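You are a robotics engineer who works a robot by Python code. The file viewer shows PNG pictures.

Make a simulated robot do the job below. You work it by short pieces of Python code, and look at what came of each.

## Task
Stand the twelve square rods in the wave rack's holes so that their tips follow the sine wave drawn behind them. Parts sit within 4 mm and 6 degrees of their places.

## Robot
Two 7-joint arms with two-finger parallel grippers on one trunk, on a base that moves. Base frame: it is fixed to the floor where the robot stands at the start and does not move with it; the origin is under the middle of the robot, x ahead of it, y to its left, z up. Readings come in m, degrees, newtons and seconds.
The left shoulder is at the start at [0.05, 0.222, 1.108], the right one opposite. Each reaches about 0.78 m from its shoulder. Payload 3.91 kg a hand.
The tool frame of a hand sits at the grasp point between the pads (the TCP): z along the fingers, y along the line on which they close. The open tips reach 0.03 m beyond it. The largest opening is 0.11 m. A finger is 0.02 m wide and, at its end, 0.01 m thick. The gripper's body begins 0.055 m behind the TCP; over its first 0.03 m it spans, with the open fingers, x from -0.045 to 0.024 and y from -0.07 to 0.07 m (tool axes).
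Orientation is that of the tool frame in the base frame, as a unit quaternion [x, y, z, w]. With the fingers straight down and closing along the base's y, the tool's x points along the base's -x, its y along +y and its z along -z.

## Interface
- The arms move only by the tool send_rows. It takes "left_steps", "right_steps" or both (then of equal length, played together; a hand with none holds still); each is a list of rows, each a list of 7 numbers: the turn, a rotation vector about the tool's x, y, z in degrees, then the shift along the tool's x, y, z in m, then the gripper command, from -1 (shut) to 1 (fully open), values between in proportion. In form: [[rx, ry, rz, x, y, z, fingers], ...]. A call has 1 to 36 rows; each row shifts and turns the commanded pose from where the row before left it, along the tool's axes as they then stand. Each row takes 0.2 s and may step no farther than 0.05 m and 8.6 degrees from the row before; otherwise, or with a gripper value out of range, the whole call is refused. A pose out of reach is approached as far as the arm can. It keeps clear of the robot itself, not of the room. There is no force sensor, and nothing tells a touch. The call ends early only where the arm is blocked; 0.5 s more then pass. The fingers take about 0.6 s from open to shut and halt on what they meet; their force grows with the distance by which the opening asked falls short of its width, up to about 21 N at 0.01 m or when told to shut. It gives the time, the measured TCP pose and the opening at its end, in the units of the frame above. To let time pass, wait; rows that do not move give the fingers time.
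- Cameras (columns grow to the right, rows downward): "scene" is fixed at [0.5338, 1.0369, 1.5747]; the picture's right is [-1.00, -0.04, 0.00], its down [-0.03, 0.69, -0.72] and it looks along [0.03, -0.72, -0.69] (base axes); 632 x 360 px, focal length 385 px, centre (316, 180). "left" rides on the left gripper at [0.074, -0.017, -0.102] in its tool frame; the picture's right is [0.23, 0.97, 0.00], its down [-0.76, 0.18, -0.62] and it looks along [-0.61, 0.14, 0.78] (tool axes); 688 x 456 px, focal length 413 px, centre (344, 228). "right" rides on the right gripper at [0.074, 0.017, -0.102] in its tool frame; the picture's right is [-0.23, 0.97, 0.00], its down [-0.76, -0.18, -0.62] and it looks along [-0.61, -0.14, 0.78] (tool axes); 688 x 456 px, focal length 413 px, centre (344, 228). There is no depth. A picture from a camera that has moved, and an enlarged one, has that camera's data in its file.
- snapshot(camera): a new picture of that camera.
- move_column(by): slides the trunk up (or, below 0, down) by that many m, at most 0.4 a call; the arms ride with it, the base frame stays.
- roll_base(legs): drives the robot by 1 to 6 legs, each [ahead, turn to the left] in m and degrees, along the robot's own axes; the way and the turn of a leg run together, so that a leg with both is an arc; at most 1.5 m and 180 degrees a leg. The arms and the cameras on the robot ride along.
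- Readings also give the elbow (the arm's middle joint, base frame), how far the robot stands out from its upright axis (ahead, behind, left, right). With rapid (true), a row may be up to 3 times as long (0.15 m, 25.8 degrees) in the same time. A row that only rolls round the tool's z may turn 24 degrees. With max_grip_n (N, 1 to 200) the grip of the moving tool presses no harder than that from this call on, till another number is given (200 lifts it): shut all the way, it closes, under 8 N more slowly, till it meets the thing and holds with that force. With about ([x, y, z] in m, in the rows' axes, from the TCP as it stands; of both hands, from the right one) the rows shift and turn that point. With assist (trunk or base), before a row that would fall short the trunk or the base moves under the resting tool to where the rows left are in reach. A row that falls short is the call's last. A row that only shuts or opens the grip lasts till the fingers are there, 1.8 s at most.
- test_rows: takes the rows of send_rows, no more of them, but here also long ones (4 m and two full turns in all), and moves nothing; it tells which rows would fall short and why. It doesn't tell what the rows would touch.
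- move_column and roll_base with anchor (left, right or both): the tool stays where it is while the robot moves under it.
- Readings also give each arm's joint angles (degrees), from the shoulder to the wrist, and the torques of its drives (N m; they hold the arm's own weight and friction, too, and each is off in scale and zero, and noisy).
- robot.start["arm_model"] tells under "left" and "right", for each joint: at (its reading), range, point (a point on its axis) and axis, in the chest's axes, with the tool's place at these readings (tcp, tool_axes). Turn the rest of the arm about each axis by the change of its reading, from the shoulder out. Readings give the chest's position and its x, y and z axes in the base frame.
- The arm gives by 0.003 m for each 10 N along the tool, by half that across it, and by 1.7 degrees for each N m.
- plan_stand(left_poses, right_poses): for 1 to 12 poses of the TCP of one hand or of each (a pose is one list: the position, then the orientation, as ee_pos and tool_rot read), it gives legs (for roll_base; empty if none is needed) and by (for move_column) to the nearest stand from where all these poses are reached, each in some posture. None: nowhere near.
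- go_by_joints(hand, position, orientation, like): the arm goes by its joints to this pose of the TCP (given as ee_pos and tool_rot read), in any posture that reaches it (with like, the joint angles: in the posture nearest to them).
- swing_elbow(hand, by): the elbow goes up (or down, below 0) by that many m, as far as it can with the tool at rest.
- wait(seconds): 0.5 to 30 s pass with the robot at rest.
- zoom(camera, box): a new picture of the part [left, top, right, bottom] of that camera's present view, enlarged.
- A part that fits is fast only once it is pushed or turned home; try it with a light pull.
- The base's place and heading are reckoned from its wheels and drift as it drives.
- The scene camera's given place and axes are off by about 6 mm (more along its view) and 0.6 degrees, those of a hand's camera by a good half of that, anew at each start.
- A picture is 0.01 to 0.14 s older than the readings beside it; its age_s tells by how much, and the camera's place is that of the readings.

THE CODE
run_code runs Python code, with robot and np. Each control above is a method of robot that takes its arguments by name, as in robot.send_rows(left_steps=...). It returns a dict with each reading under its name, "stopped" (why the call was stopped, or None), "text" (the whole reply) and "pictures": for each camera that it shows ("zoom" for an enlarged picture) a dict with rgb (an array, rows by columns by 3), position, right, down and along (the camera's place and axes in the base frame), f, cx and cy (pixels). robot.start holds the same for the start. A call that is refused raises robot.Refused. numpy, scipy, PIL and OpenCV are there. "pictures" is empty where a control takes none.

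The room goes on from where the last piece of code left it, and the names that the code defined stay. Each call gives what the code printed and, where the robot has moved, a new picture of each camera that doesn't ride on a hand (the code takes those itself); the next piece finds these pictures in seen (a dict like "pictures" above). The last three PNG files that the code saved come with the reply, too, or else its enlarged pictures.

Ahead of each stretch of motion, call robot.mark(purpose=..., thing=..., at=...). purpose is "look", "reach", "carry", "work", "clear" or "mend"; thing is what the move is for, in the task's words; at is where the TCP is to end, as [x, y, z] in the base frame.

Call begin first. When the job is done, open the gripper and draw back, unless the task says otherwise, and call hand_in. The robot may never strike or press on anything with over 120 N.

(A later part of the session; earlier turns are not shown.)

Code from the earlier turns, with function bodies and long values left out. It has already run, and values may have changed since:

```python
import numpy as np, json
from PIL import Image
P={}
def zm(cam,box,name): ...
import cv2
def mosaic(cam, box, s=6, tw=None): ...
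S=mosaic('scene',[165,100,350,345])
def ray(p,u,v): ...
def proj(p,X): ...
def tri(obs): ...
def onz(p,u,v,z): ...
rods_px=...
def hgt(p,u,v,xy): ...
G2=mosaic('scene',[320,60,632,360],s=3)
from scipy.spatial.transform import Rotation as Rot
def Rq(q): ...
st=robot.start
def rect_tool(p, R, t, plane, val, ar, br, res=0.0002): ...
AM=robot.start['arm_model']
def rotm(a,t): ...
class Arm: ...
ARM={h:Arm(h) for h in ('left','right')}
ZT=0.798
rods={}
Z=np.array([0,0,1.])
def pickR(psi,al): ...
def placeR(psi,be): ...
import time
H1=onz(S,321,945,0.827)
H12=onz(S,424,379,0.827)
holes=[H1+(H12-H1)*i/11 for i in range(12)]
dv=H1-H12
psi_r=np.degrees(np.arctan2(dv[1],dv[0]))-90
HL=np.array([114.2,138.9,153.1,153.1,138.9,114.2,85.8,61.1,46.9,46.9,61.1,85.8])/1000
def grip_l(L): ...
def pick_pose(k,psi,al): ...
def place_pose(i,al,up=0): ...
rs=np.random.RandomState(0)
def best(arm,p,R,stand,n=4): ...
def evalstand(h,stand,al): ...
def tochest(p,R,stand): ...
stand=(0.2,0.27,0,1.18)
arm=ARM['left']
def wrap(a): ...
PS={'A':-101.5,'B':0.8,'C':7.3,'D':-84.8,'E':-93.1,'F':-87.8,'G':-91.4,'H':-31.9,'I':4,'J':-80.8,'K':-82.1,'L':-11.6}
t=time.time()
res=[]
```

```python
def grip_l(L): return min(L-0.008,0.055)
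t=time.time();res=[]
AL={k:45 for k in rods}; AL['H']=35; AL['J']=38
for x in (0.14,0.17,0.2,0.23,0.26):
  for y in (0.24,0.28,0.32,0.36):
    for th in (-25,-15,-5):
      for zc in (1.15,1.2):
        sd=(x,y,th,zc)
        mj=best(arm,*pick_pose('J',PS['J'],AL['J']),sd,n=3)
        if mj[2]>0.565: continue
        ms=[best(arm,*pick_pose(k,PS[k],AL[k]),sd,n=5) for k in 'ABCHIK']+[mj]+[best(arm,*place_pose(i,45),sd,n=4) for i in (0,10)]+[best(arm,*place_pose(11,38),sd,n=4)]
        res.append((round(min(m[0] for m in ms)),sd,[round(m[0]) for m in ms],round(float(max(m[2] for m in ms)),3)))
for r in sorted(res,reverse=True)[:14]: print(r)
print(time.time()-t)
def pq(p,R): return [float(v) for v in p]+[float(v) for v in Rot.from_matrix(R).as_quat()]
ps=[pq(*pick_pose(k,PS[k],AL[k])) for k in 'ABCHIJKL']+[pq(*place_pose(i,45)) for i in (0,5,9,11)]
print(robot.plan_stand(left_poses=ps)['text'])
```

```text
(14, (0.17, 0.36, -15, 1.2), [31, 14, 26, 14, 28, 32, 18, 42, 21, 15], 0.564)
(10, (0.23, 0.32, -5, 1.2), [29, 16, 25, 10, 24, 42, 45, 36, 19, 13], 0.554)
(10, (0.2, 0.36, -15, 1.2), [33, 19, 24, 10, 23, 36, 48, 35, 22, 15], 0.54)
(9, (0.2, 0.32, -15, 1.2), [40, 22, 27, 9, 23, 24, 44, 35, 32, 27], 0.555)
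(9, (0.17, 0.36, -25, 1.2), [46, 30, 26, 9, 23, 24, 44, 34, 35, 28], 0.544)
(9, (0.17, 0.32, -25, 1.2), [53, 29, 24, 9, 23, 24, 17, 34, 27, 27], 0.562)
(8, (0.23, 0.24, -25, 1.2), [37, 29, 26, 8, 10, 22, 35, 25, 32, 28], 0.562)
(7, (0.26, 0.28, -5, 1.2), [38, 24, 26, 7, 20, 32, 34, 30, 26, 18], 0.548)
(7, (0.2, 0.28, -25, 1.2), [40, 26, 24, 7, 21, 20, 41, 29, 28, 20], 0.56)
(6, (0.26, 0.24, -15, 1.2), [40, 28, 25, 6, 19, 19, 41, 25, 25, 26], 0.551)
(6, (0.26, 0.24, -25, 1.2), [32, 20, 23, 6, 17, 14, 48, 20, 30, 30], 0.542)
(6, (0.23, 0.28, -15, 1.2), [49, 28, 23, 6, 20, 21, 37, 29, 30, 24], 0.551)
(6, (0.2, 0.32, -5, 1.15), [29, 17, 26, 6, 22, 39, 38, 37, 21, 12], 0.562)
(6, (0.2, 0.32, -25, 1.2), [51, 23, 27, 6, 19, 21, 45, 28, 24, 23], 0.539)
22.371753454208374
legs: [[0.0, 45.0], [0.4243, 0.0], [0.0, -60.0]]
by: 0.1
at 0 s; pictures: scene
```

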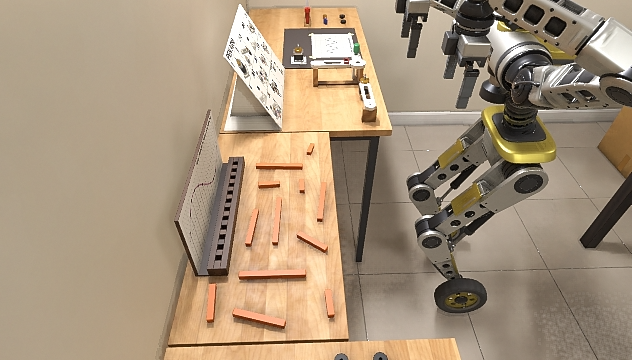

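```python
for sd in [(0.22,0.32,-15,1.2),(0.24,0.32,-10,1.16),(0.26,0.3,-15,1.2)]:
    print(sd)
    for k,psi in [('H',148),('I',184),('L',168.4),('C',187),('B',181),('H',-32),('I',4),('L',-11.6),('B',1),('C',7),('J',-81),('A',-101),('E',-93),('K',-82)]:
        s=''
        for al in (25,35,45):
            m,q,d=best(arm,*pick_pose(k,psi,al),sd,n=8); s+='  a%d m%d d%.2f %s'%(al,m,d,None if q is None else np.degrees(q).round().astype(int).tolist())
        print(k,psi,s)
    for i in (0,6,11):
        s=''
        for al in (25,35,45):
            m,q,d=best(arm,*place_pose(i,al),sd,n=8); s+='  a%d m%d d%.2f %s'%(al,m,d,None if q is None else np.degrees(q).round().astype(int).tolist())
        print(i+1,s)
```

```text
(0.22, 0.32, -15, 1.2)
H 148   a25 m22 d0.39 [60, 47, -90, 104, 81, -93, 42]  a35 m22 d0.43 [69, 40, -103, 93, -86, 92, -142]  a45 m16 d0.47 [70, 33, -106, 82, -79, 99, -147]
I 184   a25 m30 d0.44 [58, 63, -85, 92, -87, 84, -134]  a35 m22 d0.47 [58, 57, -84, 80, -81, 93, -140]  a45 m16 d0.51 [63, 50, -94, 66, -71, 98, -148]
L 168.4   a25 m23 d0.48 [52, 66, -76, 78, 86, -91, 14]  a35 m18 d0.52 [62, 58, -90, 65, 93, -97, 10]  a45 m13 d0.55 [63, 1, 93, 48, -104, -101, -47]
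C 187   a25 m22 d0.57 [65, 5, -74, 35, 84, -93, 50]  a35 m-99 d0.60 None  a45 m-99 d0.64 None
B 181   a25 m16 d0.57 [67, -6, -87, 33, -87, 89, -126]  a35 m-99 d0.60 None  a45 m-99 d0.64 None
H -32   a25 m7 d0.25 [-26, -11, 12, 137, 9, -88, 148]  a35 m6 d0.25 [-34, -11, 14, 137, 20, -73, 144]  a45 m8 d0.26 [-41, -9, 16, 135, 32, -57, 137]
I 4   a25 m24 d0.33 [0, 63, -28, 119, 30, -70, -116]  a35 m21 d0.32 [-10, 61, -25, 123, 13, -65, -110]  a45 m20 d0.31 [-21, 52, -17, 124, -5, -60, -110]
L -11.6   a25 m32 d0.36 [-32, 55, 15, 112, -131, 58, 15]  a35 m27 d0.35 [-34, 41, 23, 114, -137, 53, 4]  a45 m28 d0.35 [-31, 22, 31, 114, -135, 50, -17]
B 1   a25 m28 d0.48 [67, 5, -99, 77, 44, -78, -82]  a35 m27 d0.47 [66, 4, -103, 81, 33, -81, -73]  a45 m26 d0.47 [53, 4, -92, 82, 9, -89, -79]
C 7   a25 m32 d0.43 [66, 18, -99, 94, 41, -83, -73]  a35 m28 d0.42 [66, 16, -105, 96, 31, -87, -64]  a45 m25 d0.42 [13, 2, -49, 97, -31, -88, -112]
J -81   a25 m53 d0.52 [47, 67, -67, 64, -70, 62, -82]  a35 m46 d0.53 [34, 63, -46, 57, 113, -68, 88]  a45 m44 d0.55 [39, 62, -57, 47, -48, 70, -106]
A -101   a25 m31 d0.47 [61, 9, -90, 81, -112, 57, -14]  a35 m37 d0.46 [58, 14, -90, 84, -110, 46, -18]  a45 m40 d0.46 [44, 17, -73, 85, -111, 46, -33]
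E -93   a25 m23 d0.33 [33, 44, -69, 121, -130, 66, -10]  a35 m23 d0.33 [-5, 19, -21, 121, 43, -84, 133]  a45 m25 d0.33 [-13, 8, -7, 118, 48, -85, 116]
K -82   a25 m25 d0.34 [-11, 108, -56, 118, -27, 13, -115]  a35 m33 d0.37 [19, 103, -84, 111, -17, 26, -131]  a45 m24 d0.40 [-41, 30, 42, 103, 91, -89, 84]
1   a25 m32 d0.36 [-12, 13, 2, 111, -18, -41, 34]  a35 m30 d0.35 [-7, 12, 5, 114, -6, -55, 23]  a45 m30 d0.35 [0, 8, 8, 114, -1, -70, 14]
7   a25 m40 d0.42 [15, 17, -42, 97, -36, -67, 71]  a35 m39 d0.41 [17, 17, -38, 100, -23, -74, 61]  a45 m33 d0.41 [23, 18, -39, 100, -9, -82, 58]
12   a25 m21 d0.51 [36, -1, -61, 68, -34, -75, 84]  a35 m23 d0.50 [41, 0, -62, 71, -18, -79, 80]  a45 m24 d0.50 [82, 1, -118, 71, -138, 69, -68]
(0.24, 0.32, -10, 1.16)
H 148   a25 m25 d0.38 [75, 42, -103, 108, -90, 90, -135]  a35 m20 d0.41 [77, 36, -106, 98, -81, 94, -139]  a45 m15 d0.45 [77, 29, -109, 87, 106, -100, 37]
I 184   a25 m24 d0.42 [62, 60, -83, 97, 93, -91, 50]  a35 m20 d0.46 [68, 55, -91, 86, -77, 95, -136]  a45 m14 d0.49 [69, 49, -96, 74, -69, 101, -142]
L 168.4   a25 m20 d0.46 [65, 65, -85, 84, 89, -95, 18]  a35 m12 d0.50 [68, 57, -91, 72, 93, -102, 14]  a45 m13 d0.53 [68, -8, 92, 58, -109, -102, -53]
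C 187   a25 m24 d0.56 [74, 3, -92, 42, -78, 90, -125]  a35 m-99 d0.59 None  a45 m-99 d0.62 None
B 181   a25 m13 d0.56 [74, -9, -96, 40, -76, 88, -121]  a35 m-99 d0.59 None  a45 m-99 d0.62 None
H -32   a25 m0 d0.22 [-24, -11, 6, 143, 6, -97, 149]  a35 m-99 d0.22 None  a45 m0 d0.22 [-41, -9, 12, 143, 29, -65, 140]
I 4   a25 m18 d0.31 [20, 67, -46, 125, 35, -73, -112]  a35 m14 d0.29 [1, 63, -32, 129, 18, -72, -111]  a45 m13 d0.28 [-5, 63, -34, 131, 0, -67, -102]
L -11.6   a25 m26 d0.34 [-33, 105, -11, 118, 47, -27, -119]  a35 m23 d0.32 [-5, 98, -41, 121, 21, -25, -104]  a45 m22 d0.32 [-7, 98, -47, 122, -21, -27, -67]
B 1   a25 m23 d0.47 [68, 1, -94, 80, 43, -85, -84]  a35 m23 d0.46 [63, 0, -94, 84, 29, -89, -81]  a45 m20 d0.46 [50, -1, -85, 86, 4, -95, -87]
C 7   a25 m33 d0.42 [78, 12, -107, 98, -129, 82, 112]  a35 m25 d0.41 [78, 8, -112, 100, -138, 86, 121]  a45 m20 d0.40 [17, 0, -54, 101, -29, -95, -115]
J -81   a25 m54 d0.50 [70, 67, -93, 72, -64, 60, -78]  a35 m49 d0.51 [50, 66, -66, 66, -62, 66, -87]  a45 m47 d0.53 [49, 65, -68, 58, -47, 68, -100]
A -101   a25 m26 d0.46 [66, 4, -92, 84, -109, 59, -10]  a35 m32 d0.45 [58, 10, -85, 88, -112, 54, -16]  a45 m37 d0.44 [63, 15, -95, 90, -102, 36, -20]
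E -93   a25 m18 d0.30 [51, 41, -84, 125, -125, 65, -1]  a35 m18 d0.30 [-1, 17, -26, 126, 42, -91, 138]  a45 m19 d0.31 [-7, 17, -19, 125, 51, -84, 129]
K -82   a25 m19 d0.31 [-43, 37, 38, 125, 75, -90, 106]  a35 m26 d0.34 [38, 107, -91, 118, -42, 32, -107]  a45 m33 d0.37 [29, 105, -89, 110, -16, 39, -133]
1   a25 m25 d0.34 [-9, 6, 2, 118, -12, -47, 20]  a35 m24 d0.33 [-3, 2, 6, 120, -6, -63, 9]  a45 m25 d0.33 [4, 23, -7, 119, 4, -79, 29]
7   a25 m38 d0.40 [19, 15, -47, 103, -33, -73, 65]  a35 m35 d0.39 [21, 13, -41, 104, -22, -80, 56]  a45 m29 d0.39 [60, 30, -84, 104, 18, -86, 89]
12   a25 m18 d0.49 [39, -4, -65, 73, -31, -80, 80]  a35 m17 d0.49 [85, -6, -121, 75, -144, 77, -61]  a45 m23 d0.49 [60, 1, -80, 74, 14, -86, 86]
(0.26, 0.3, -15, 1.2)
H 148   a25 m27 d0.36 [63, 52, -98, 113, -99, 87, -133]  a35 m23 d0.39 [67, 46, -103, 104, -89, 91, -137]  a45 m17 d0.43 [66, 40, -104, 93, 98, -98, 39]
I 184   a25 m28 d0.40 [38, 69, -65, 101, 87, -87, 47]  a35 m27 d0.44 [58, 65, -88, 90, -80, 88, -139]  a45 m20 d0.48 [61, 58, -95, 78, -71, 94, -145]
L 168.4   a25 m22 d0.45 [32, 71, -54, 87, 81, -93, 15]  a35 m16 d0.49 [49, 66, -75, 76, 87, -98, 12]  a45 m20 d0.52 [66, -3, 102, 63, 67, 92, 125]
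C 187   a25 m25 d0.53 [63, 17, -81, 59, 90, -89, 62]  a35 m22 d0.56 [67, 11, -88, 41, -76, 93, -129]  a45 m-99 d0.60 None
B 181   a25 m27 d0.53 [64, 5, -86, 58, 90, -87, 67]  a35 m20 d0.56 [63, -1, -81, 41, 94, -95, 56]  a45 m-99 d0.59 None
H -32   a25 m2 d0.23 [-36, -11, 15, 142, 14, -83, 146]  a35 m3 d0.23 [-45, -11, 17, 141, 26, -67, 140]  a45 m6 d0.25 [-51, -10, 19, 137, 41, -52, 131]
I 4   a25 m18 d0.30 [-3, 76, -36, 126, 27, -61, -103]  a35 m15 d0.29 [-21, 70, -23, 129, 8, -61, -98]  a45 m15 d0.29 [-34, 57, -12, 129, -10, -57, -102]
L -11.6   a25 m27 d0.34 [-16, 103, -41, 116, 23, -19, -99]  a35 m26 d0.34 [0, 100, -61, 117, -19, -22, -65]  a45 m27 d0.34 [-35, 14, 39, 117, -129, 53, -29]
B 1   a25 m31 d0.45 [65, 9, -99, 89, 40, -83, -76]  a35 m22 d0.44 [74, 4, -115, 91, -141, 81, 120]  a45 m19 d0.44 [43, 7, -86, 92, -1, -95, -83]
C 7   a25 m32 d0.39 [76, 18, -114, 104, 46, -79, -58]  a35 m19 d0.39 [58, 20, -99, 106, 23, -95, -65]  a45 m22 d0.39 [10, 8, -54, 105, -31, -93, -108]
J -81   a25 m48 d0.49 [18, 69, -32, 74, -81, 66, -80]  a35 m53 d0.51 [27, 72, -50, 66, -57, 62, -95]  a45 m47 d0.53 [25, 69, -47, 57, -46, 68, -107]
A -101   a25 m35 d0.43 [57, 13, -89, 92, -120, 60, -6]  a35 m41 d0.42 [52, 18, -86, 95, -120, 50, -11]  a45 m44 d0.42 [38, 21, -73, 96, -119, 47, -26]
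E -93   a25 m15 d0.29 [-11, 15, -23, 128, 29, -95, 136]  a35 m16 d0.29 [-15, 21, -19, 128, 41, -83, 132]  a45 m18 d0.31 [-21, 15, -9, 125, 51, -79, 118]
K -82   a25 m24 d0.33 [19, 108, -88, 120, -38, 15, -114]  a35 m32 d0.36 [41, 108, -109, 112, -21, 28, -134]  a45 m20 d0.40 [-46, 26, 47, 103, 91, -93, 78]
1   a25 m26 d0.34 [-21, 29, -5, 118, -25, -44, 58]  a35 m23 d0.32 [-15, 6, 11, 121, -3, -53, 15]  a45 m22 d0.32 [-9, 11, 11, 121, 2, -70, 15]
7   a25 m30 d0.38 [-1, 8, -27, 106, -45, -59, 58]  a35 m34 d0.37 [4, 11, -29, 109, -30, -71, 52]  a45 m32 d0.37 [9, 10, -25, 110, -19, -81, 44]
12   a25 m21 d0.47 [22, -2, -51, 80, -46, -74, 75]  a35 m22 d0.46 [27, -1, -51, 83, -31, -81, 70]  a45 m26 d0.46 [37, 4, -57, 84, -11, -88, 72]
at 0 s; pictures: none, as the robot has not moved
```

```python
def rect(p,O,ea,eb,ar,br,res=0.0001,grid=0.005,gamma=0.7):
    a=np.arange(ar[0],ar[1],res); b=np.arange(br[0],br[1],res)
    A,B=np.meshgrid(a,b); X=np.asarray(O)+A[...,None]*np.asarray(ea)+B[...,None]*np.asarray(eb)
    uv=proj(p,X).astype(np.float32)
    im=cv2.remap(p['rgb'],uv[...,0]-.5,uv[...,1]-.5,cv2.INTER_CUBIC)
    im=np.clip(255*(im/255.)**gamma,0,255).astype(np.uint8)
    if grid:
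        for x in np.arange(np.ceil(ar[0]/grid),ar[1]/grid):
            c=int(round((x*grid-ar[0])/res)); cv2.line(im,(c,0),(c,14),(0,255,0),1); cv2.putText(im,str(int(round(x*grid*1000))),(c+2,24),0,0.35,(255,255,0))
        for x in np.arange(np.ceil(br[0]/grid),br[1]/grid):
            c=int(round((x*grid-br[0])/res)); cv2.line(im,(0,c),(14,c),(0,255,0),1); cv2.putText(im,str(int(round(x*grid*1000))),(16,c+4),0,0.35,(255,255,0))
    return im
f_=np.array([np.cos(np.radians(psi_r)),np.sin(np.radians(psi_r)),0]); l_=np.cross(Z,f_)
Image.fromarray(rect(S,holes[0],-f_,l_,(-0.06,0.04),(-0.08,0.04))).save('r1.png')
Image.fromarray(S['rgb'][1000:1100,420:870]).resize((1350,300),Image.BICUBIC).save('r2.png')
Image.fromarray(S['rgb'][1080:1400,230:750]).resize((1300,800),Image.BICUBIC).save('r3.png')
```

```text
at 0 s; pictures: r1.png, r2.png, r3.png
```

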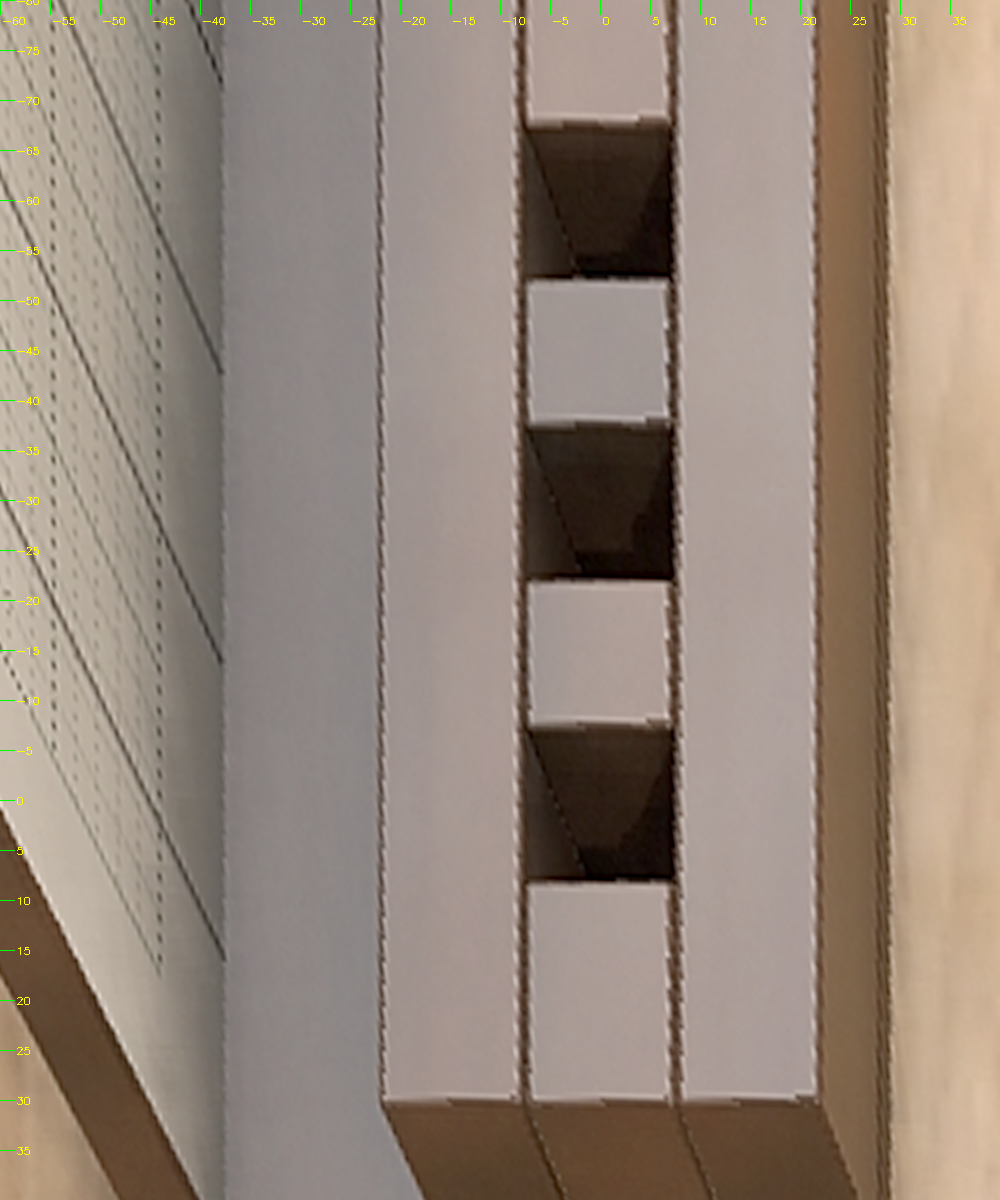

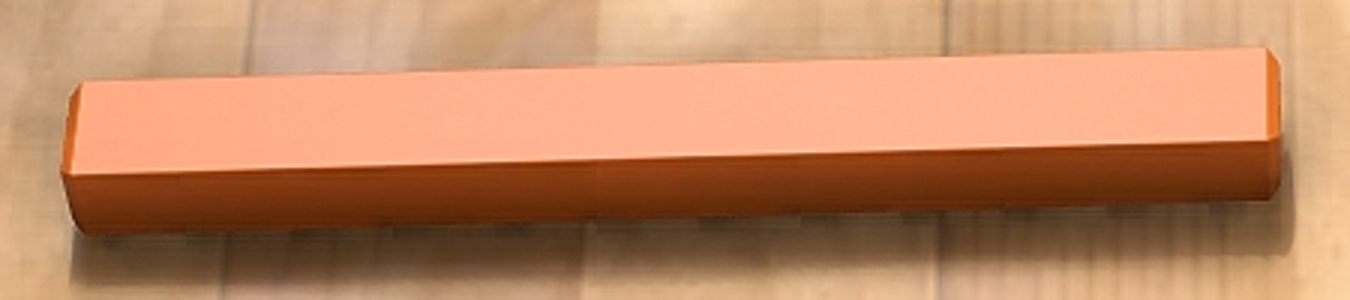

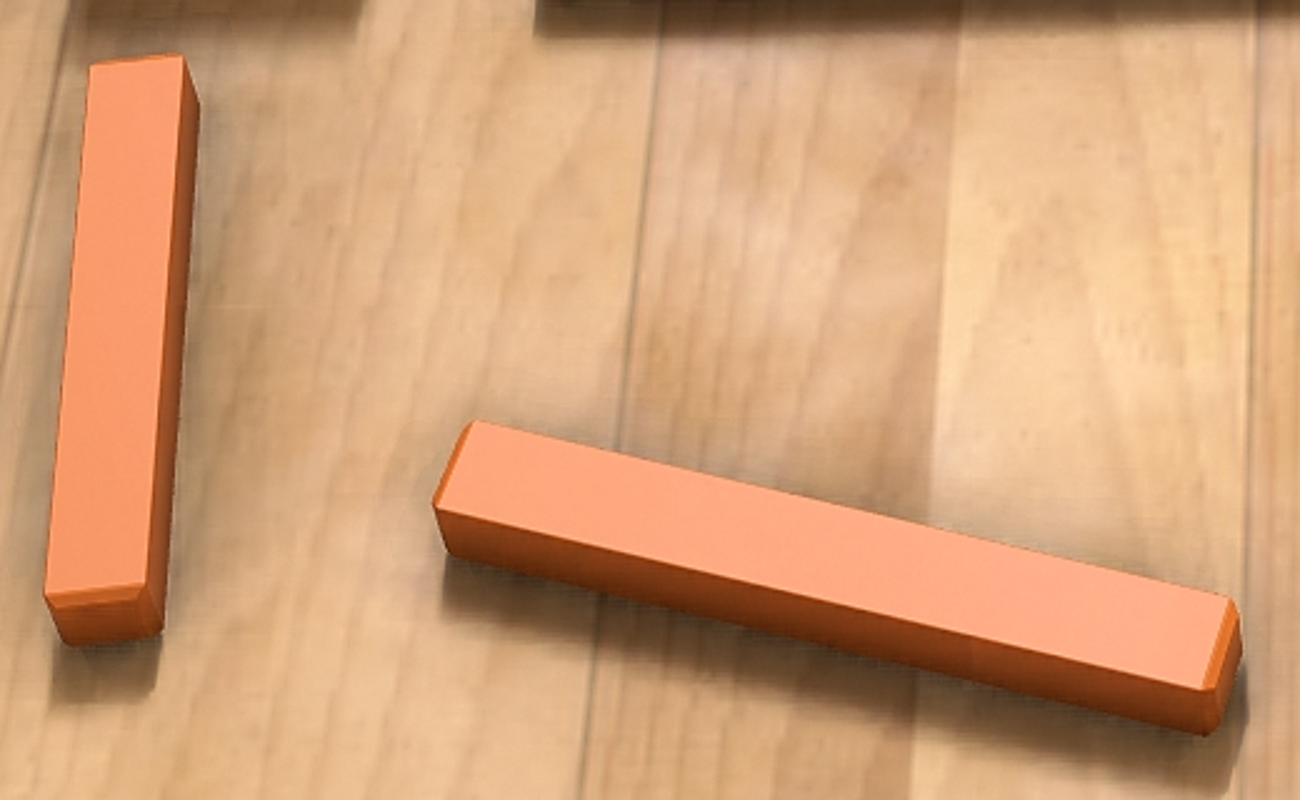

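```python
def short(r):
    return {k:r[k] for k in ('stopped','time','left_ee_pos','left_tool_rot','left_width','left_joint angles','left_joint torques','left_elbow','chest position','robot x, y, heading') if k in r}
robot.mark(purpose='reach',thing='square rods and wave rack',at=[0.58,0.53,1.26])
r=robot.roll_base(legs=[[0,65],[0.275,0],[0.149,-80]]); print(r['text'])
if not r['stopped']:
    r=robot.move_column(by=0.085); print(r['text'])
last=r
for c in ('left','right'):
    s=robot.snapshot(camera=c); P[c+'1']=s['pictures'][c]; Image.fromarray(P[c+'1']['rgb']).save(c+'1.png')
print(s.keys())
```

```text
time: 8.4
left_ee_pos: [0.5674, 0.5323, 1.1695]
left_tool_rot: [0.134, 0.991, 0.0, 0.0]
left_width: 0.11
left_joint angles: [5.8, 121.9, 32.0, 116.5, -43.1, 104.1, -139.5]
left_joint torques: [5.76, 6.99, 5.58, -3.88, 0.03, -0.07, -0.04]
left_elbow: [0.3999, 0.7525, 1.274]
right_ee_pos: [0.5697, 0.2889, 1.1619]
right_tool_rot: [0.134, 0.991, 0.0, 0.0]
right_width: 0.11
right_joint angles: [111.3, -2.4, -65.8, 80.4, -70.9, 115.1, -88.3]
right_joint torques: [11.2, 1.58, 5.77, -1.1, -0.18, -0.11, -0.01]
right_elbow: [0.4874, 0.041, 1.222]
trunk travel left (down, up): [-0.35, 0.132]
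robot x, y, heading: [0.229, 0.3121, -15.4]
stands out: [0.392, 0.293, 0.544, 0.293]
chest position: [0.2305, 0.3126, 1.1086]
chest axes: [[0.9643, -0.265, -0.0001], [0.265, 0.9643, 0.0001], [0.0, -0.0001, 1.0]]
time: 10.0
left_ee_pos: [0.5681, 0.5319, 1.2538]
left_tool_rot: [0.134, 0.991, 0.0, 0.0]
left_width: 0.11
left_joint angles: [5.9, 121.9, 31.9, 116.6, -43.1, 104.0, -139.5]
left_joint torques: [6.19, 7.96, 5.9, -4.27, 0.11, 0.07, -0.09]
left_elbow: [0.401, 0.7528, 1.3599]
right_ee_pos: [0.5698, 0.2893, 1.2459]
right_tool_rot: [0.134, 0.991, 0.0, 0.0]
right_width: 0.11
right_joint angles: [111.1, -2.4, -65.7, 80.5, -71.1, 115.1, -88.2]
right_joint torques: [11.31, 1.46, 6.08, -1.0, -0.09, -0.1, 0.01]
right_elbow: [0.4888, 0.0418, 1.3055]
trunk travel left (down, up): [-0.435, 0.047]
robot x, y, heading: [0.2291, 0.3121, -15.4]
stands out: [0.393, 0.293, 0.544, 0.293]
chest position: [0.2277, 0.3133, 1.1932]
chest axes: [[0.9642, -0.2652, -0.0001], [0.2652, 0.9642, -0.0001], [0.0001, 0.0, 1.0]]
dict_keys(['stopped', 'text', 'taken', 'pictures'])
at 10 s; pictures: scene, left1.png, right1.png
```

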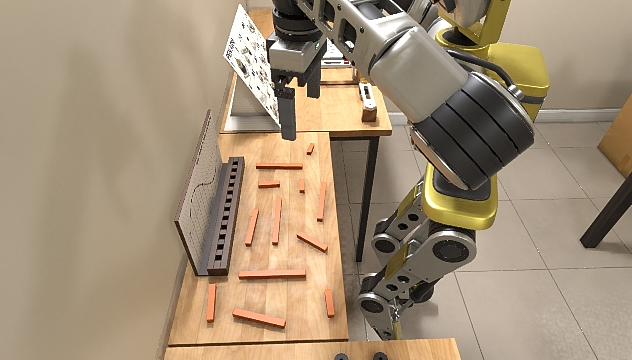

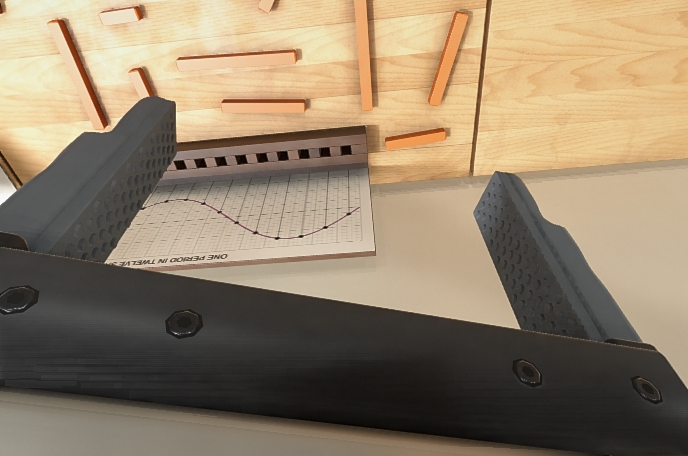

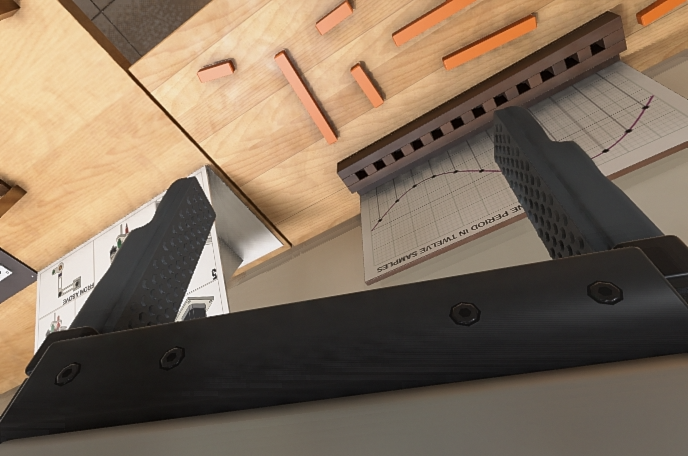

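```python
def mosaic(cam,box,s=6):
    base=robot.snapshot(camera=cam)['pictures'][cam]
    H,W=base['rgb'].shape[:2]
    tw=W//s; th=H//s
    x0,y0,x1,y1=[int(b) for b in box]; x0=max(x0,0);y0=max(y0,0);x1=min(x1,W);y1=min(y1,H)
    out=np.zeros(((y1-y0)*s,(x1-x0)*s,3),np.uint8); tid=np.zeros(out.shape[:2],np.int16)
    f=base['f']*s; cx=(base['cx']-x0)*s; cy=(base['cy']-y0)*s
    ny=max(1,int(np.ceil((y1-y0-2)/(th-2)))); nx=max(1,int(np.ceil((x1-x0-2)/(tw-2)))); n=0
    for j in range(ny):
        for i in range(nx):
            xa=min(x0+i*(tw-2),W-tw); ya=min(y0+j*(th-2),H-th)
            p=robot.zoom(camera=cam,box=[xa,ya,xa+tw,ya+th])['pictures']['zoom']
            k=f/p['f']; n+=1
            M=np.array([[k,0,cx-k*p['cx']+0.5*(k-1)],[0,k,cy-k*p['cy']+0.5*(k-1)]])
            w=cv2.warpAffine(p['rgb'],M,(out.shape[1],out.shape[0]),flags=cv2.INTER_CUBIC)
            m=cv2.warpAffine(np.ones(p['rgb'].shape[:2],np.uint8)*255,M,(out.shape[1],out.shape[0]),flags=cv2.INTER_NEAREST)
            m=cv2.erode(m,np.ones((3,3),np.uint8))>0
            out[m]=w[m]; tid[m]=n
    d=dict(base); d.update(rgb=out,f=f,cx=cx,cy=cy,tid=tid,cam=cam,s=s)
    return d
P['L1']=mosaic('left',[0,0,688,300],s=3); P['R1']=mosaic('right',[0,0,688,300],s=3)
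P['S1']=mosaic('scene',[165,60,350,345],s=6)
for k in ('L1','R1'): P[k]['read']=last
Image.fromarray(P['L1']['rgb']).save('L1.png');Image.fromarray(P['R1']['rgb']).save('R1.png')
print({a:b for a,b in P['L1'].items() if a not in('rgb','tid','read')})
for nm,k in (('left','left0'),('right','right0')):
    p=P[k];R=Rq(st[nm+'_tool_rot']);t=np.array(st[nm+'_ee_pos'])
    print(R.T@(p['position']-t), R.T@p['right'],R.T@p['down'],R.T@p['along'])
for nm,k in (('left','L1'),('right','R1')):
    p=P[k];R=Rq(last[nm+'_tool_rot']);t=np.array(last[nm+'_ee_pos'])
    print(R.T@(p['position']-t), R.T@p['right'],R.T@p['down'],R.T@p['along'])
print(s['text'],s['taken'])
```

```text
{'position': array([0.4925, 0.5354, 1.3561]), 'right': array([0.0375, 0.9993, 0.    ]), 'down': array([ 0.7812, -0.0293,  0.6235]), 'along': array([ 0.6231, -0.0234, -0.7818]), 'f': 1239.6, 'cx': 1032.0, 'cy': 684.0, 'age_s': 0.046, 'cam': 'left', 's': 3}
[ 0.0743 -0.0173 -0.1025] [0.226  0.9741 0.0016] [-0.761   0.1776 -0.624 ] [-0.6082  0.1397  0.7814]
[ 0.0735  0.0166 -0.1016] [-0.2256  0.9743 -0.0009] [-0.7623 -0.1771 -0.6225] [-0.6067 -0.1397  0.7826]
[ 0.0738 -0.0167 -0.1023] [0.2292 0.9734 0.    ] [-0.7609  0.1792 -0.6235] [-0.6069  0.1429  0.7818]
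[ 0.0725  0.016  -0.1009] [-0.2281  0.9736 -0.0013] [-0.7619 -0.1794 -0.6224] [-0.6063 -0.1408  0.7827]
taken
at 10 s; pictures: none, as the robot has not moved
```

```python
from scipy.ndimage import map_coordinates, gaussian_filter1d
def rv(v):
    t=np.linalg.norm(v); return np.eye(3) if t<1e-12 else rotm(np.asarray(v)/t,t)
def ortho(M):
    U,_,V=np.linalg.svd(M); return U@V
MOUNT={'left':(np.array([0.074,-0.017,-0.102]),ortho(np.array([[0.2276,0.9737,0],[-0.7613,0.178,-0.6233],[-0.607,0.1418,0.782]]).T)),
       'right':(np.array([0.074,0.017,-0.102]),ortho(np.array([[-0.2276,0.9737,0],[-0.7613,-0.178,-0.6233],[-0.607,-0.1418,0.782]]).T))}
X={};X0={};SG={}
def addp(k,v,s): X[k]=np.array(v,float);X0[k]=np.array(v,float);SG[k]=np.array(s,float)*np.ones(len(v))
d2r=np.pi/180
addp('scene',np.zeros(6),[.02,.02,.007,.8*d2r,.8*d2r,1.5*d2r])
addp('left',np.zeros(6),[.0035]*3+[.35*d2r]*3); addp('right',np.zeros(6),[.0035]*3+[.35*d2r]*3)
cr=(holes[0]+holes[11])/2
addp('rack',[cr[0],cr[1],psi_r*d2r],[.05,.05,.1]); addp('zt',[0.798],[.02]); addp('rh',[0.029],[.003])
addp('rdim',[0.044,0.390,0.015,0.030],[.001,.002,.0005,.0001]); addp('w',[0.014],[.0003])
LS=np.array([46.9,61.1,85.8,114.2,138.9,153.1])/1000
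addp('LS',LS,[.001]*6)
for k,r_ in rods.items():
    r_['cls']=int(np.argmin(abs(LS-r_['L']))); addp('rod'+k,[*r_['c'],r_['ang']*d2r],[.05,.05,.2])
# chamfered rod, axis = local x
def rod_geom(L,w,c=0.0015):
    h=w/2;V=[]
    for x,s in ((-L/2,h-c),(-L/2+c,h),(L/2-c,h),(L/2,h-c)):
        V+=[(x,s,s),(x,-s,s),(x,-s,-s),(x,s,-s)]
    return np.array(V)
RF=[[0,1,2,3],[12,13,14,15]]+[[4*a+i,4*a+(i+1)%4,4*a+4+(i+1)%4,4*a+4+i] for a in range(3) for i in range(4)]
RE={}
for fi,f in enumerate(RF):
    for i in range(4): RE.setdefault(tuple(sorted((f[i],f[(i+1)%4]))),[]).append(fi)
RE=list(RE.items())
VW={}  # views
def toolpose(v,X):
    n=X['n'+v['name']]; return v['t']+n[:3], rv(n[3:])@v['R']
def campose(v,X):
    if v['cam']=='scene':
        d=X['scene']; return v['pos']+d[:3], rv(d[3:])@v['C']
    t,R=toolpose(v,X) if v['cam']=='left' or True else None
    m,C=MOUNT[v['cam']]; d=X[v['cam']]
    return t+R@(m+d[:3]), R@rv(d[3:])@C
def vproj(v,X,Pts):
    o,C=campose(v,X); d=(Pts-o)@C; return np.stack([v['cx']+v['f']*d[...,0]/d[...,2],v['cy']+v['f']*d[...,1]/d[...,2]],-1),d[...,2]
def rackframe(X):
    x,y,a=X['rack']; return np.array([x,y,X['zt'][0]+X['rh'][0]]),rotm(Z,a)
def holepos(i,X):
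    o,R=rackframe(X); return o+R[:,1]*(5.5-i)*X['rdim'][3]
def rodframe(k,state,v,X):
    if state=='table':
        x,y,a=X['rod'+k]; return np.array([x,y,X['zt'][0]+X['w'][0]/2]),rotm(Z,a)
    if state=='hand':
        n=X['n'+v['lv']]; lv=VW[v['lv']]; t,R=lv['t']+n[:3],rv(n[3:])@lv['R']
        d=X['h'+k]; R0=rods[k]['Rh']; return t+R@(rods[k]['th']+R0@d[:3]), R@R0@rv(d[3:])
    if state=='rack':
        o,R=rackframe(X); d=X['p'+k]; L=X['LS'][rods[k]['cls']]
        R0=R@np.array([[0,0,-1.],[0,1,0],[1,0,0]]); 
        R1=R0@rv(d[3:]); b=holepos(rods[k]['hole'],X)+R@d[:3]-Z*0.025
        return b+R1[:,0]*L/2,R1
def verts(ob,v,X):
    if ob=='rack':
        o,R=rackframe(X); W,L,h,p=X['rdim']; V=[(W/2,L/2,0),(-W/2,L/2,0),(-W/2,-L/2,0),(W/2,-L/2,0)]
        for i in range(12):
            y=(5.5-i)*p; V+=[(h/2,y+h/2,0),(-h/2,y+h/2,0),(-h/2,y-h/2,0),(h/2,y-h/2,0)]
        return np.array(V)@R.T+o
    o,R=rodframe(ob,v['state'][ob],v,X); return rod_geom(X['LS'][rods[ob]['cls']],X['w'][0])@R.T+o
def deps(ob,v):
    d=[v['cam']]+([] if v['cam']=='scene' else ['n'+v['name']])
    if ob=='rack': return d+['rack','zt','rh','rdim']
    s=v['state'][ob]; d+=['w','LS']
    if s=='table': d+=['rod'+ob,'zt']
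    if s=='hand': d+=['h'+ob,'n'+v['lv']]
    if s=='rack': d+=['p'+ob,'rack','zt','rh','rdim']
    return list(dict.fromkeys(d))
def handboxes(t,R,wd):
    B=[]
    for s in (-1,1):
        B+=[((0,s*(wd/2+.005),.016),(.0115,.0065,.0155)),((0,s*(wd/2+.0075),-.026),(.013,.009,.03))]
    B+=[((0,0,-.085),(.025,.074,.031)),((-.03,0,-.10),(.017,.03,.025)),((0,0,-.17),(.04,.045,.06))]
    return [(t+R@np.array(c),R,np.array(h)) for c,h in B]
def occluders(v,X,skip):
    B=[]
    for h,(t,R,wd) in v['hands'].items():
        if h==v['cam']: t,R=toolpose(v,X)
        B+=handboxes(t,R,wd)
    for k,s in v['state'].items():
        if k!=skip and s:
            o,R=rodframe(k,s,v,X); B.append((o,R,np.array([X['LS'][rods[k]['cls']]/2+.001,.008,.008])))
    if skip!='rack':
        o,R=rackframe(X); B.append((o-Z*.0145,R,np.array([.022,.195,.0155])))
    return B
def hidden(o,Pts,B):
    hid=np.zeros(len(Pts),bool)
    for c,R,h in B:
        a=(o-c)@R; d=(Pts-o)@R; d[np.abs(d)<1e-12]=1e-12
        t1=(-h-a)/d;t2=(h-a)/d
        tn=np.minimum(t1,t2).max(1);tf=np.maximum(t1,t2).min(1)
        hid|=(tn<tf)&(tn<1)&(tf>0)
    return hid
def vis_edges(ob,v,X,V):
    if ob=='rack': return [(4*a+i,4*a+(i+1)%4) for a in range(13) for i in range(4)]
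    o,_=campose(v,X); cen=V.mean(0); fr=[]
    for f in RF:
        n=np.cross(V[f[1]]-V[f[0]],V[f[2]]-V[f[0]]); m=V[f].mean(0); n*=np.sign(n@(m-cen))/np.linalg.norm(n)
        fr.append(n@(o-m)/np.linalg.norm(o-m))
    out=[]
    for (a,b),(f1,f2) in RE:
        if np.linalg.norm(V[a]-V[b])<0.005: continue
        sil=fr[f1]*fr[f2]<0; both=min(fr[f1],fr[f2])>0.15
        long_=abs(a-b)==4
        if sil and max(fr[f1],fr[f2])>0.12 or (both and long_):
            if v['state'][ob]=='table' and V[[a,b],2].max()<X['zt'][0]+0.003: continue
            out.append((a,b))
    return out
def measure(v,X,win_mm=1.0,obs=None):
    o,_=campose(v,X); v['m']={}; img=v['rgb']; Hh,Ww=img.shape[:2]
    if 'fl' not in v: v['fl']=[np.sqrt(img[...,c].astype(np.float32)/255) for c in range(3)]
    for ob in (obs or ['rack']+[k for k,s in v['state'].items() if s]):
        if ob in v.get('skip',()): continue
        V=verts(ob,v,X); uv,dep=vproj(v,X,V)
        if dep.min()<0.02: continue
        B=occluders(v,X,ob); out=[]
        for a,b in vis_edges(ob,v,X,V):
            Lm=np.linalg.norm(V[a]-V[b]); n=max(1,int(round(Lm/(0.03 if (ob=='rack') else 0.012))))
            for j in range(n):
                hl=min(0.004,0.3*Lm/n)/Lm; s=(j+.5)/n; Pp=V[a]+np.array([s-hl,s,s+hl])[:,None]*(V[b]-V[a])
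                q,dd=vproj(v,X,Pp)
                if q.min()<8 or q[:,0].max()>Ww-8 or q[:,1].max()>Hh-8: continue
                if hidden(o,Pp,B).any(): continue
                t=q[2]-q[0]; ln=np.linalg.norm(t)
                if ln<2: continue
                t/=ln; nn=np.array([-t[1],t[0]]); ppm=v['f']/dd[1]/1000; w=max(2.,win_mm*ppm)
                ss=np.arange(-w-3,w+3.01,0.25); G_=q[0]+np.linspace(0,ln,int(min(20,ln))+2)[:,None,None]*t+ss[None,:,None]*nn
                if 'tid' in v:
                    ti=map_coordinates(v['tid'],[G_[:,[0,-1],1],G_[:,[0,-1],0]],order=0)
                    if ti.min()!=ti.max() or ti.min()==0: continue
                pr=np.stack([map_coordinates(c,[G_[...,1]-.5,G_[...,0]-.5],order=1).mean(0) for c in v['fl']],1)
                g=np.linalg.norm(gaussian_filter1d(pr,3.2,axis=0,order=1),axis=1)*4
                sc=g*np.exp(-0.5*(ss/w)**2); pk=[i for i in range(1,len(ss)-1) if g[i]>=g[i-1] and g[i]>g[i+1] and abs(ss[i])<=w]
                if not pk: continue
                i=max(pk,key=lambda i:sc[i])
                if g[i]<0.015: continue
                de=0.5*(g[i-1]-g[i+1])/(g[i-1]-2*g[i]+g[i+1]); out.append((a,b,*(q[1]+nn*(ss[i]+.25*de)),np.hypot(0.4,0.12*ppm),ppm))
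        if out: v['m'][ob]=np.array(out)
def resid(ob,v,X):
    V=verts(ob,v,X); uv,_=vproj(v,X,V); r=[]
    if ob in v.get('m',{}):
        m=v['m'][ob]; a=uv[m[:,0].astype(int)];b=uv[m[:,1].astype(int)]; t=b-a; t/=np.linalg.norm(t,axis=1)[:,None]; e=m[:,2:4]-a
        r.append((t[:,0]*e[:,1]-t[:,1]*e[:,0])/m[:,4])
    if ob in v.get('pts',{}):
        for ids,u_,v_ in v['pts'][ob]: r.append((vproj(v,X,V[ids].mean(0))[0]-[u_,v_])/3)
    return np.concatenate(r)
def solve(views,free=None,it=4,extra=None,cs=1.5):
    keys=list(X) if free is None else list(free); off={};n=0
    for k in keys: off[k]=n;n+=len(X[k])
    for _ in range(it):
        Hs=np.zeros((n,n));g=np.zeros(n)
        for k in keys:
            i=slice(off[k],off[k]+len(X[k])); Hs[i,i]+=np.diag(1/SG[k]**2); g[i]+=(X[k]-X0[k])/SG[k]**2
        terms=[((lambda X,ob=ob,v=v:resid(ob,v,X)),deps(ob,v),True) for v in views for ob in set(v.get('m',{}))|set(v.get('pts',{}))]+[(f,d,False) for f,d in (extra or [])]
        for fn,dp,rob in terms:
            dp=[k for k in dp if k in off]
            if not dp: continue
            r=fn(X); cols=[];idx=[]
            for k in dp:
                for j in range(len(X[k])):
                    X[k][j]+=1e-6; cols.append((fn(X)-r)/1e-6); X[k][j]-=1e-6; idx.append(off[k]+j)
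            J=np.array(cols).T; w=1/(1+(r/cs)**2) if rob else np.ones(len(r))
            Hs[np.ix_(idx,idx)]+=J.T@(J*w[:,None]); g[idx]+=J.T@(w*r)
        dx=-np.linalg.solve(Hs,g)
        for k in keys: X[k]+=dx[off[k]:off[k]+len(X[k])]
    C=np.sqrt(np.diag(np.linalg.inv(Hs))); return {k:C[off[k]:off[k]+len(X[k])] for k in keys}
STATE={k:'table' for k in rods}
def addview(name,p,read,lv=None,cam=None):
    cam=cam or p['cam']; v=dict(name=name,cam=cam,rgb=p['rgb'],f=p['f'],cx=p['cx'],cy=p['cy'],state=dict(STATE),lv=lv or name)
    if 'tid' in p: v['tid']=p['tid']
    C=ortho(np.stack([p['right'],p['down'],p['along']],1)); v['C']=C; v['pos']=np.array(p['position'])
    v['hands']={h:(np.array(read[h+'_ee_pos']),Rq(read[h+'_tool_rot']),read[h+'_width']) for h in ('left','right')} if read else {}
    if cam!='scene':
        m,Cm=MOUNT[cam]; v['R']=C@Cm.T; v['t']=v['pos']-v['R']@m; addp('n'+name,np.zeros(6),[.0005]*3+[.1*d2r]*3)
    VW[name]=v; return v
def overlay(v,fn,box=None,sc=1,pts=True):
    im=v['rgb']; x0,y0,x1,y1=[int(b) for b in box] if box is not None else (0,0,im.shape[1],im.shape[0]); x0=max(x0,0);y0=max(y0,0)
    im=cv2.resize(im[y0:y1,x0:x1],None,fx=sc,fy=sc,interpolation=cv2.INTER_CUBIC if sc>1 else cv2.INTER_AREA)
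    T=lambda q:tuple(int(round(a)) for a in ((np.array(q)-[x0,y0])*sc-.5)*16)
    for ob in ['rack']+[k for k,s in v['state'].items() if s]:
        V=verts(ob,v,X); uv,dep=vproj(v,X,V)
        if dep.min()<0.02: continue
        for a,b in vis_edges(ob,v,X,V): cv2.line(im,T(uv[a]),T(uv[b]),(0,255,255),1,cv2.LINE_AA,4)
        if pts and ob in v.get('m',{}):
            for m in v['m'][ob]: cv2.circle(im,T(m[2:4]),28,(0,0,255),-1,cv2.LINE_AA,4)
    if fn: Image.fromarray(im).save(fn)
    return im
def stats(views):
    for v in views:
        rr=np.concatenate([resid(ob,v,X)[:len(m)]*m[:,4]/m[:,5] for ob,m in v['m'].items()]) if v['m'] else np.zeros(1)
        print(v['name'],len(rr),'med|r| mm %.3f'%np.median(abs(rr)),'p90 %.2f'%np.percentile(abs(rr),90))
vS=addview('S',S,None,cam='scene'); vL=addview('L1',P['L1'],last); vR=addview('R1',P['R1'],last)
for w in (1.5,1.0,0.7):
    measure(vS,X,w); solve([vS],free=['rack']+['rod'+k for k in rods])
stats([vS]); overlay(vS,'o1.png',box=(200,230,1110,1400))
overlay(vL,'o2.png',box=(100,0,1500,600)); overlay(vR,'o3.png',box=(550,0,2064,650),sc=0.9)
```

```text
S 268 med|r| mm 0.172 p90 0.44
at 10 s; pictures: o1.png, o2.png, o3.png
```

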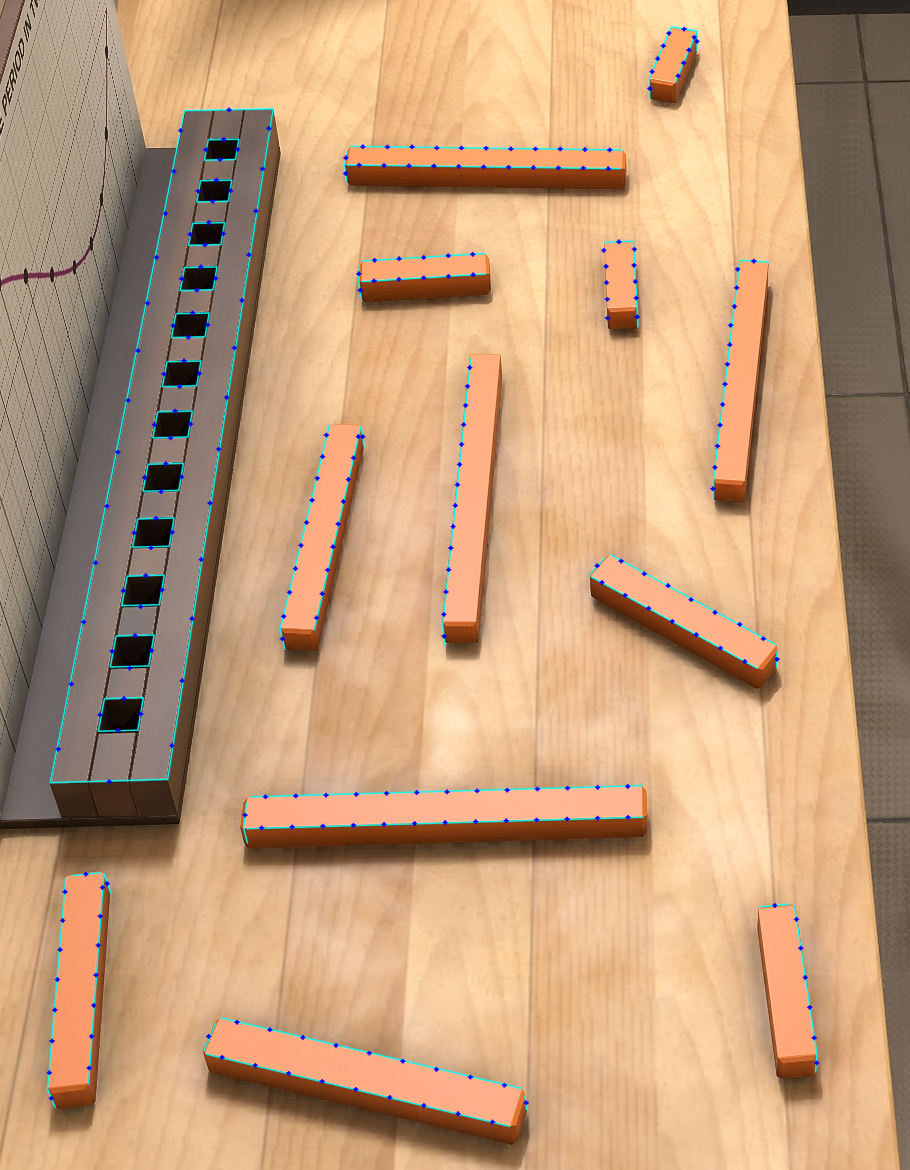

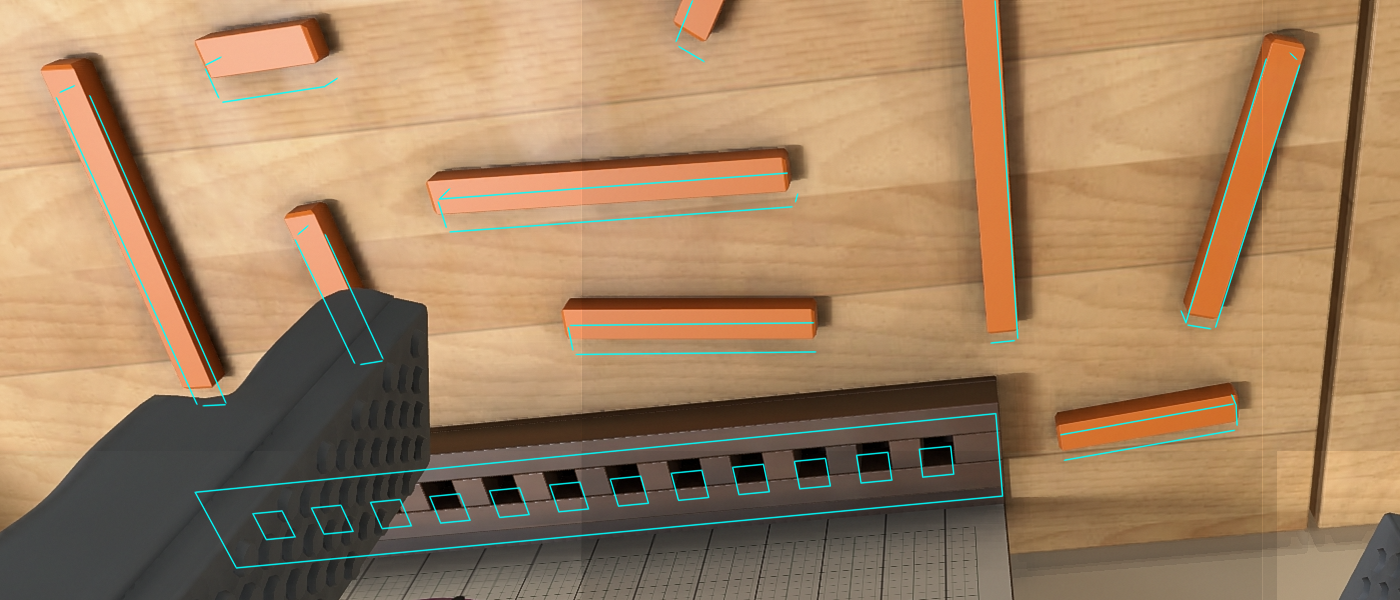

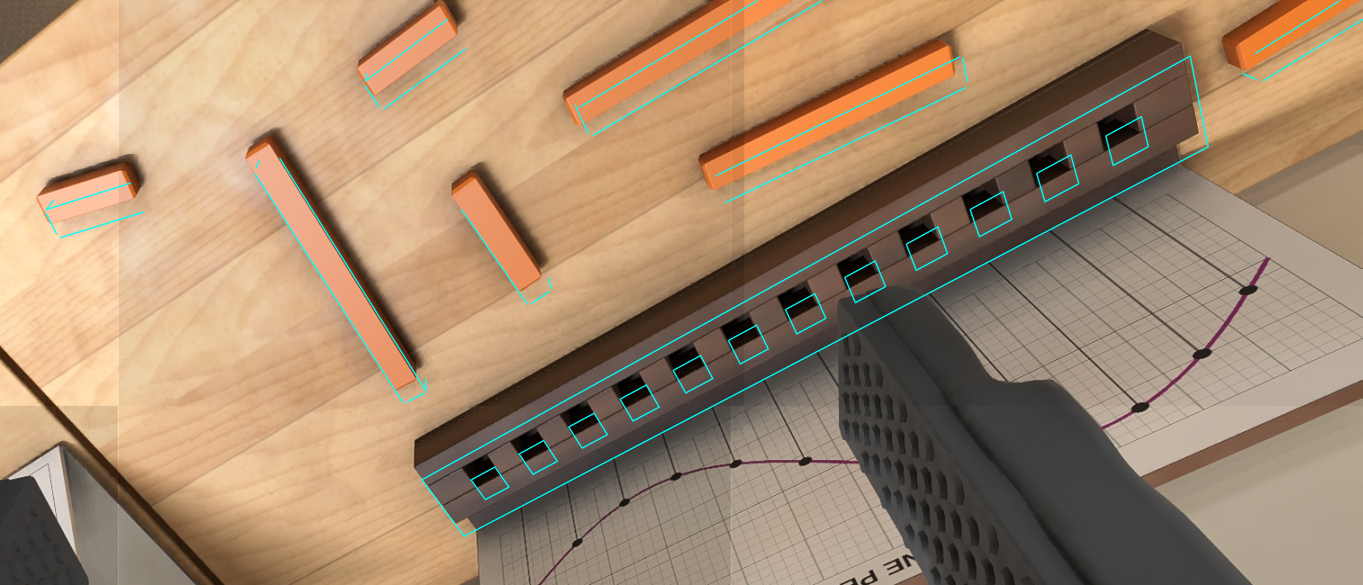

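```python
TOP=[4,5,8,9]; hid=lambda i:list(range(4+4*i,8+4*i))
vL['pts']={'rack':[(hid(0),1036,450),(hid(8),543,494)],'D':[(TOP,356,51)],'L':[(TOP,1344,179)],'B':[(TOP,232,232)]}
g=lambda u,v:(u/.9+550,v/.9)
vR['pts']={'rack':[(hid(11),*g(480,470)),(hid(0),*g(1118,130))],'A':[(TOP,*g(87,197))],'D':[(TOP,*g(409,51))]}
solve([vS,vL,vR]); vL['pts']={};vR['pts']={}
vs=[vS,vL,vR]
for w in (2,1.5,1.0,0.7,0.7):
    for v in vs: measure(v,X,w)
    C=solve(vs,it=3)
stats(vs)
def show(C,ks):
    for k in ks:
        v=X[k].copy();c=C[k].copy() if k in C else 0*v
        if len(v)==6 and k!='LS': sc=np.array([1000]*3+[1/d2r]*3)
        elif k=='rack' or k.startswith('rod'): sc=np.array([1000,1000,1/d2r])
        else: sc=1000
        print(k,(v*sc).round(2),'+-',(c*sc).round(2))
show(C,['scene','left','right','rack','zt','rh','rdim','w','LS','rodH'])
overlay(vL,'o2.png',box=(100,0,1500,600)); overlay(vR,'o3.png',box=(550,0,2064,650),sc=0.9);
```

```text
S 263 med|r| mm 0.085 p90 0.19
L1 157 med|r| mm 0.069 p90 0.26
R1 144 med|r| mm 0.083 p90 0.34
scene [-2.35  1.67 -7.99 -0.36  0.04 -0.37] +- [3.67 2.87 2.68 0.05 0.07 0.25]
left [-3.33  0.47  2.96  0.14  0.27 -0.16] +- [2.54 2.5  2.37 0.11 0.14 0.25]
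right [ 2.76 -0.38 -4.93 -0.12  0.    0.02] +- [2.56 2.5  2.4  0.12 0.18 0.25]
rack [780.95 362.49   3.7 ] +- [2.8  2.75 0.25]
zt [798.92] +- [2.73]
rh [29.53] +- [0.18]
rdim [ 42.91 389.97  15.29  30.05] +- [0.13 0.92 0.06 0.07]
w [13.67] +- [0.04]
LS [ 46.61  61.02  85.68 113.98 138.89 153.41] +- [0.51 0.27 0.28 0.32 0.37 0.79]
rodH [557.85 458.27 147.41] +- [2.68 2.5  0.29]
at 10 s; pictures: o2.png, o3.png
```

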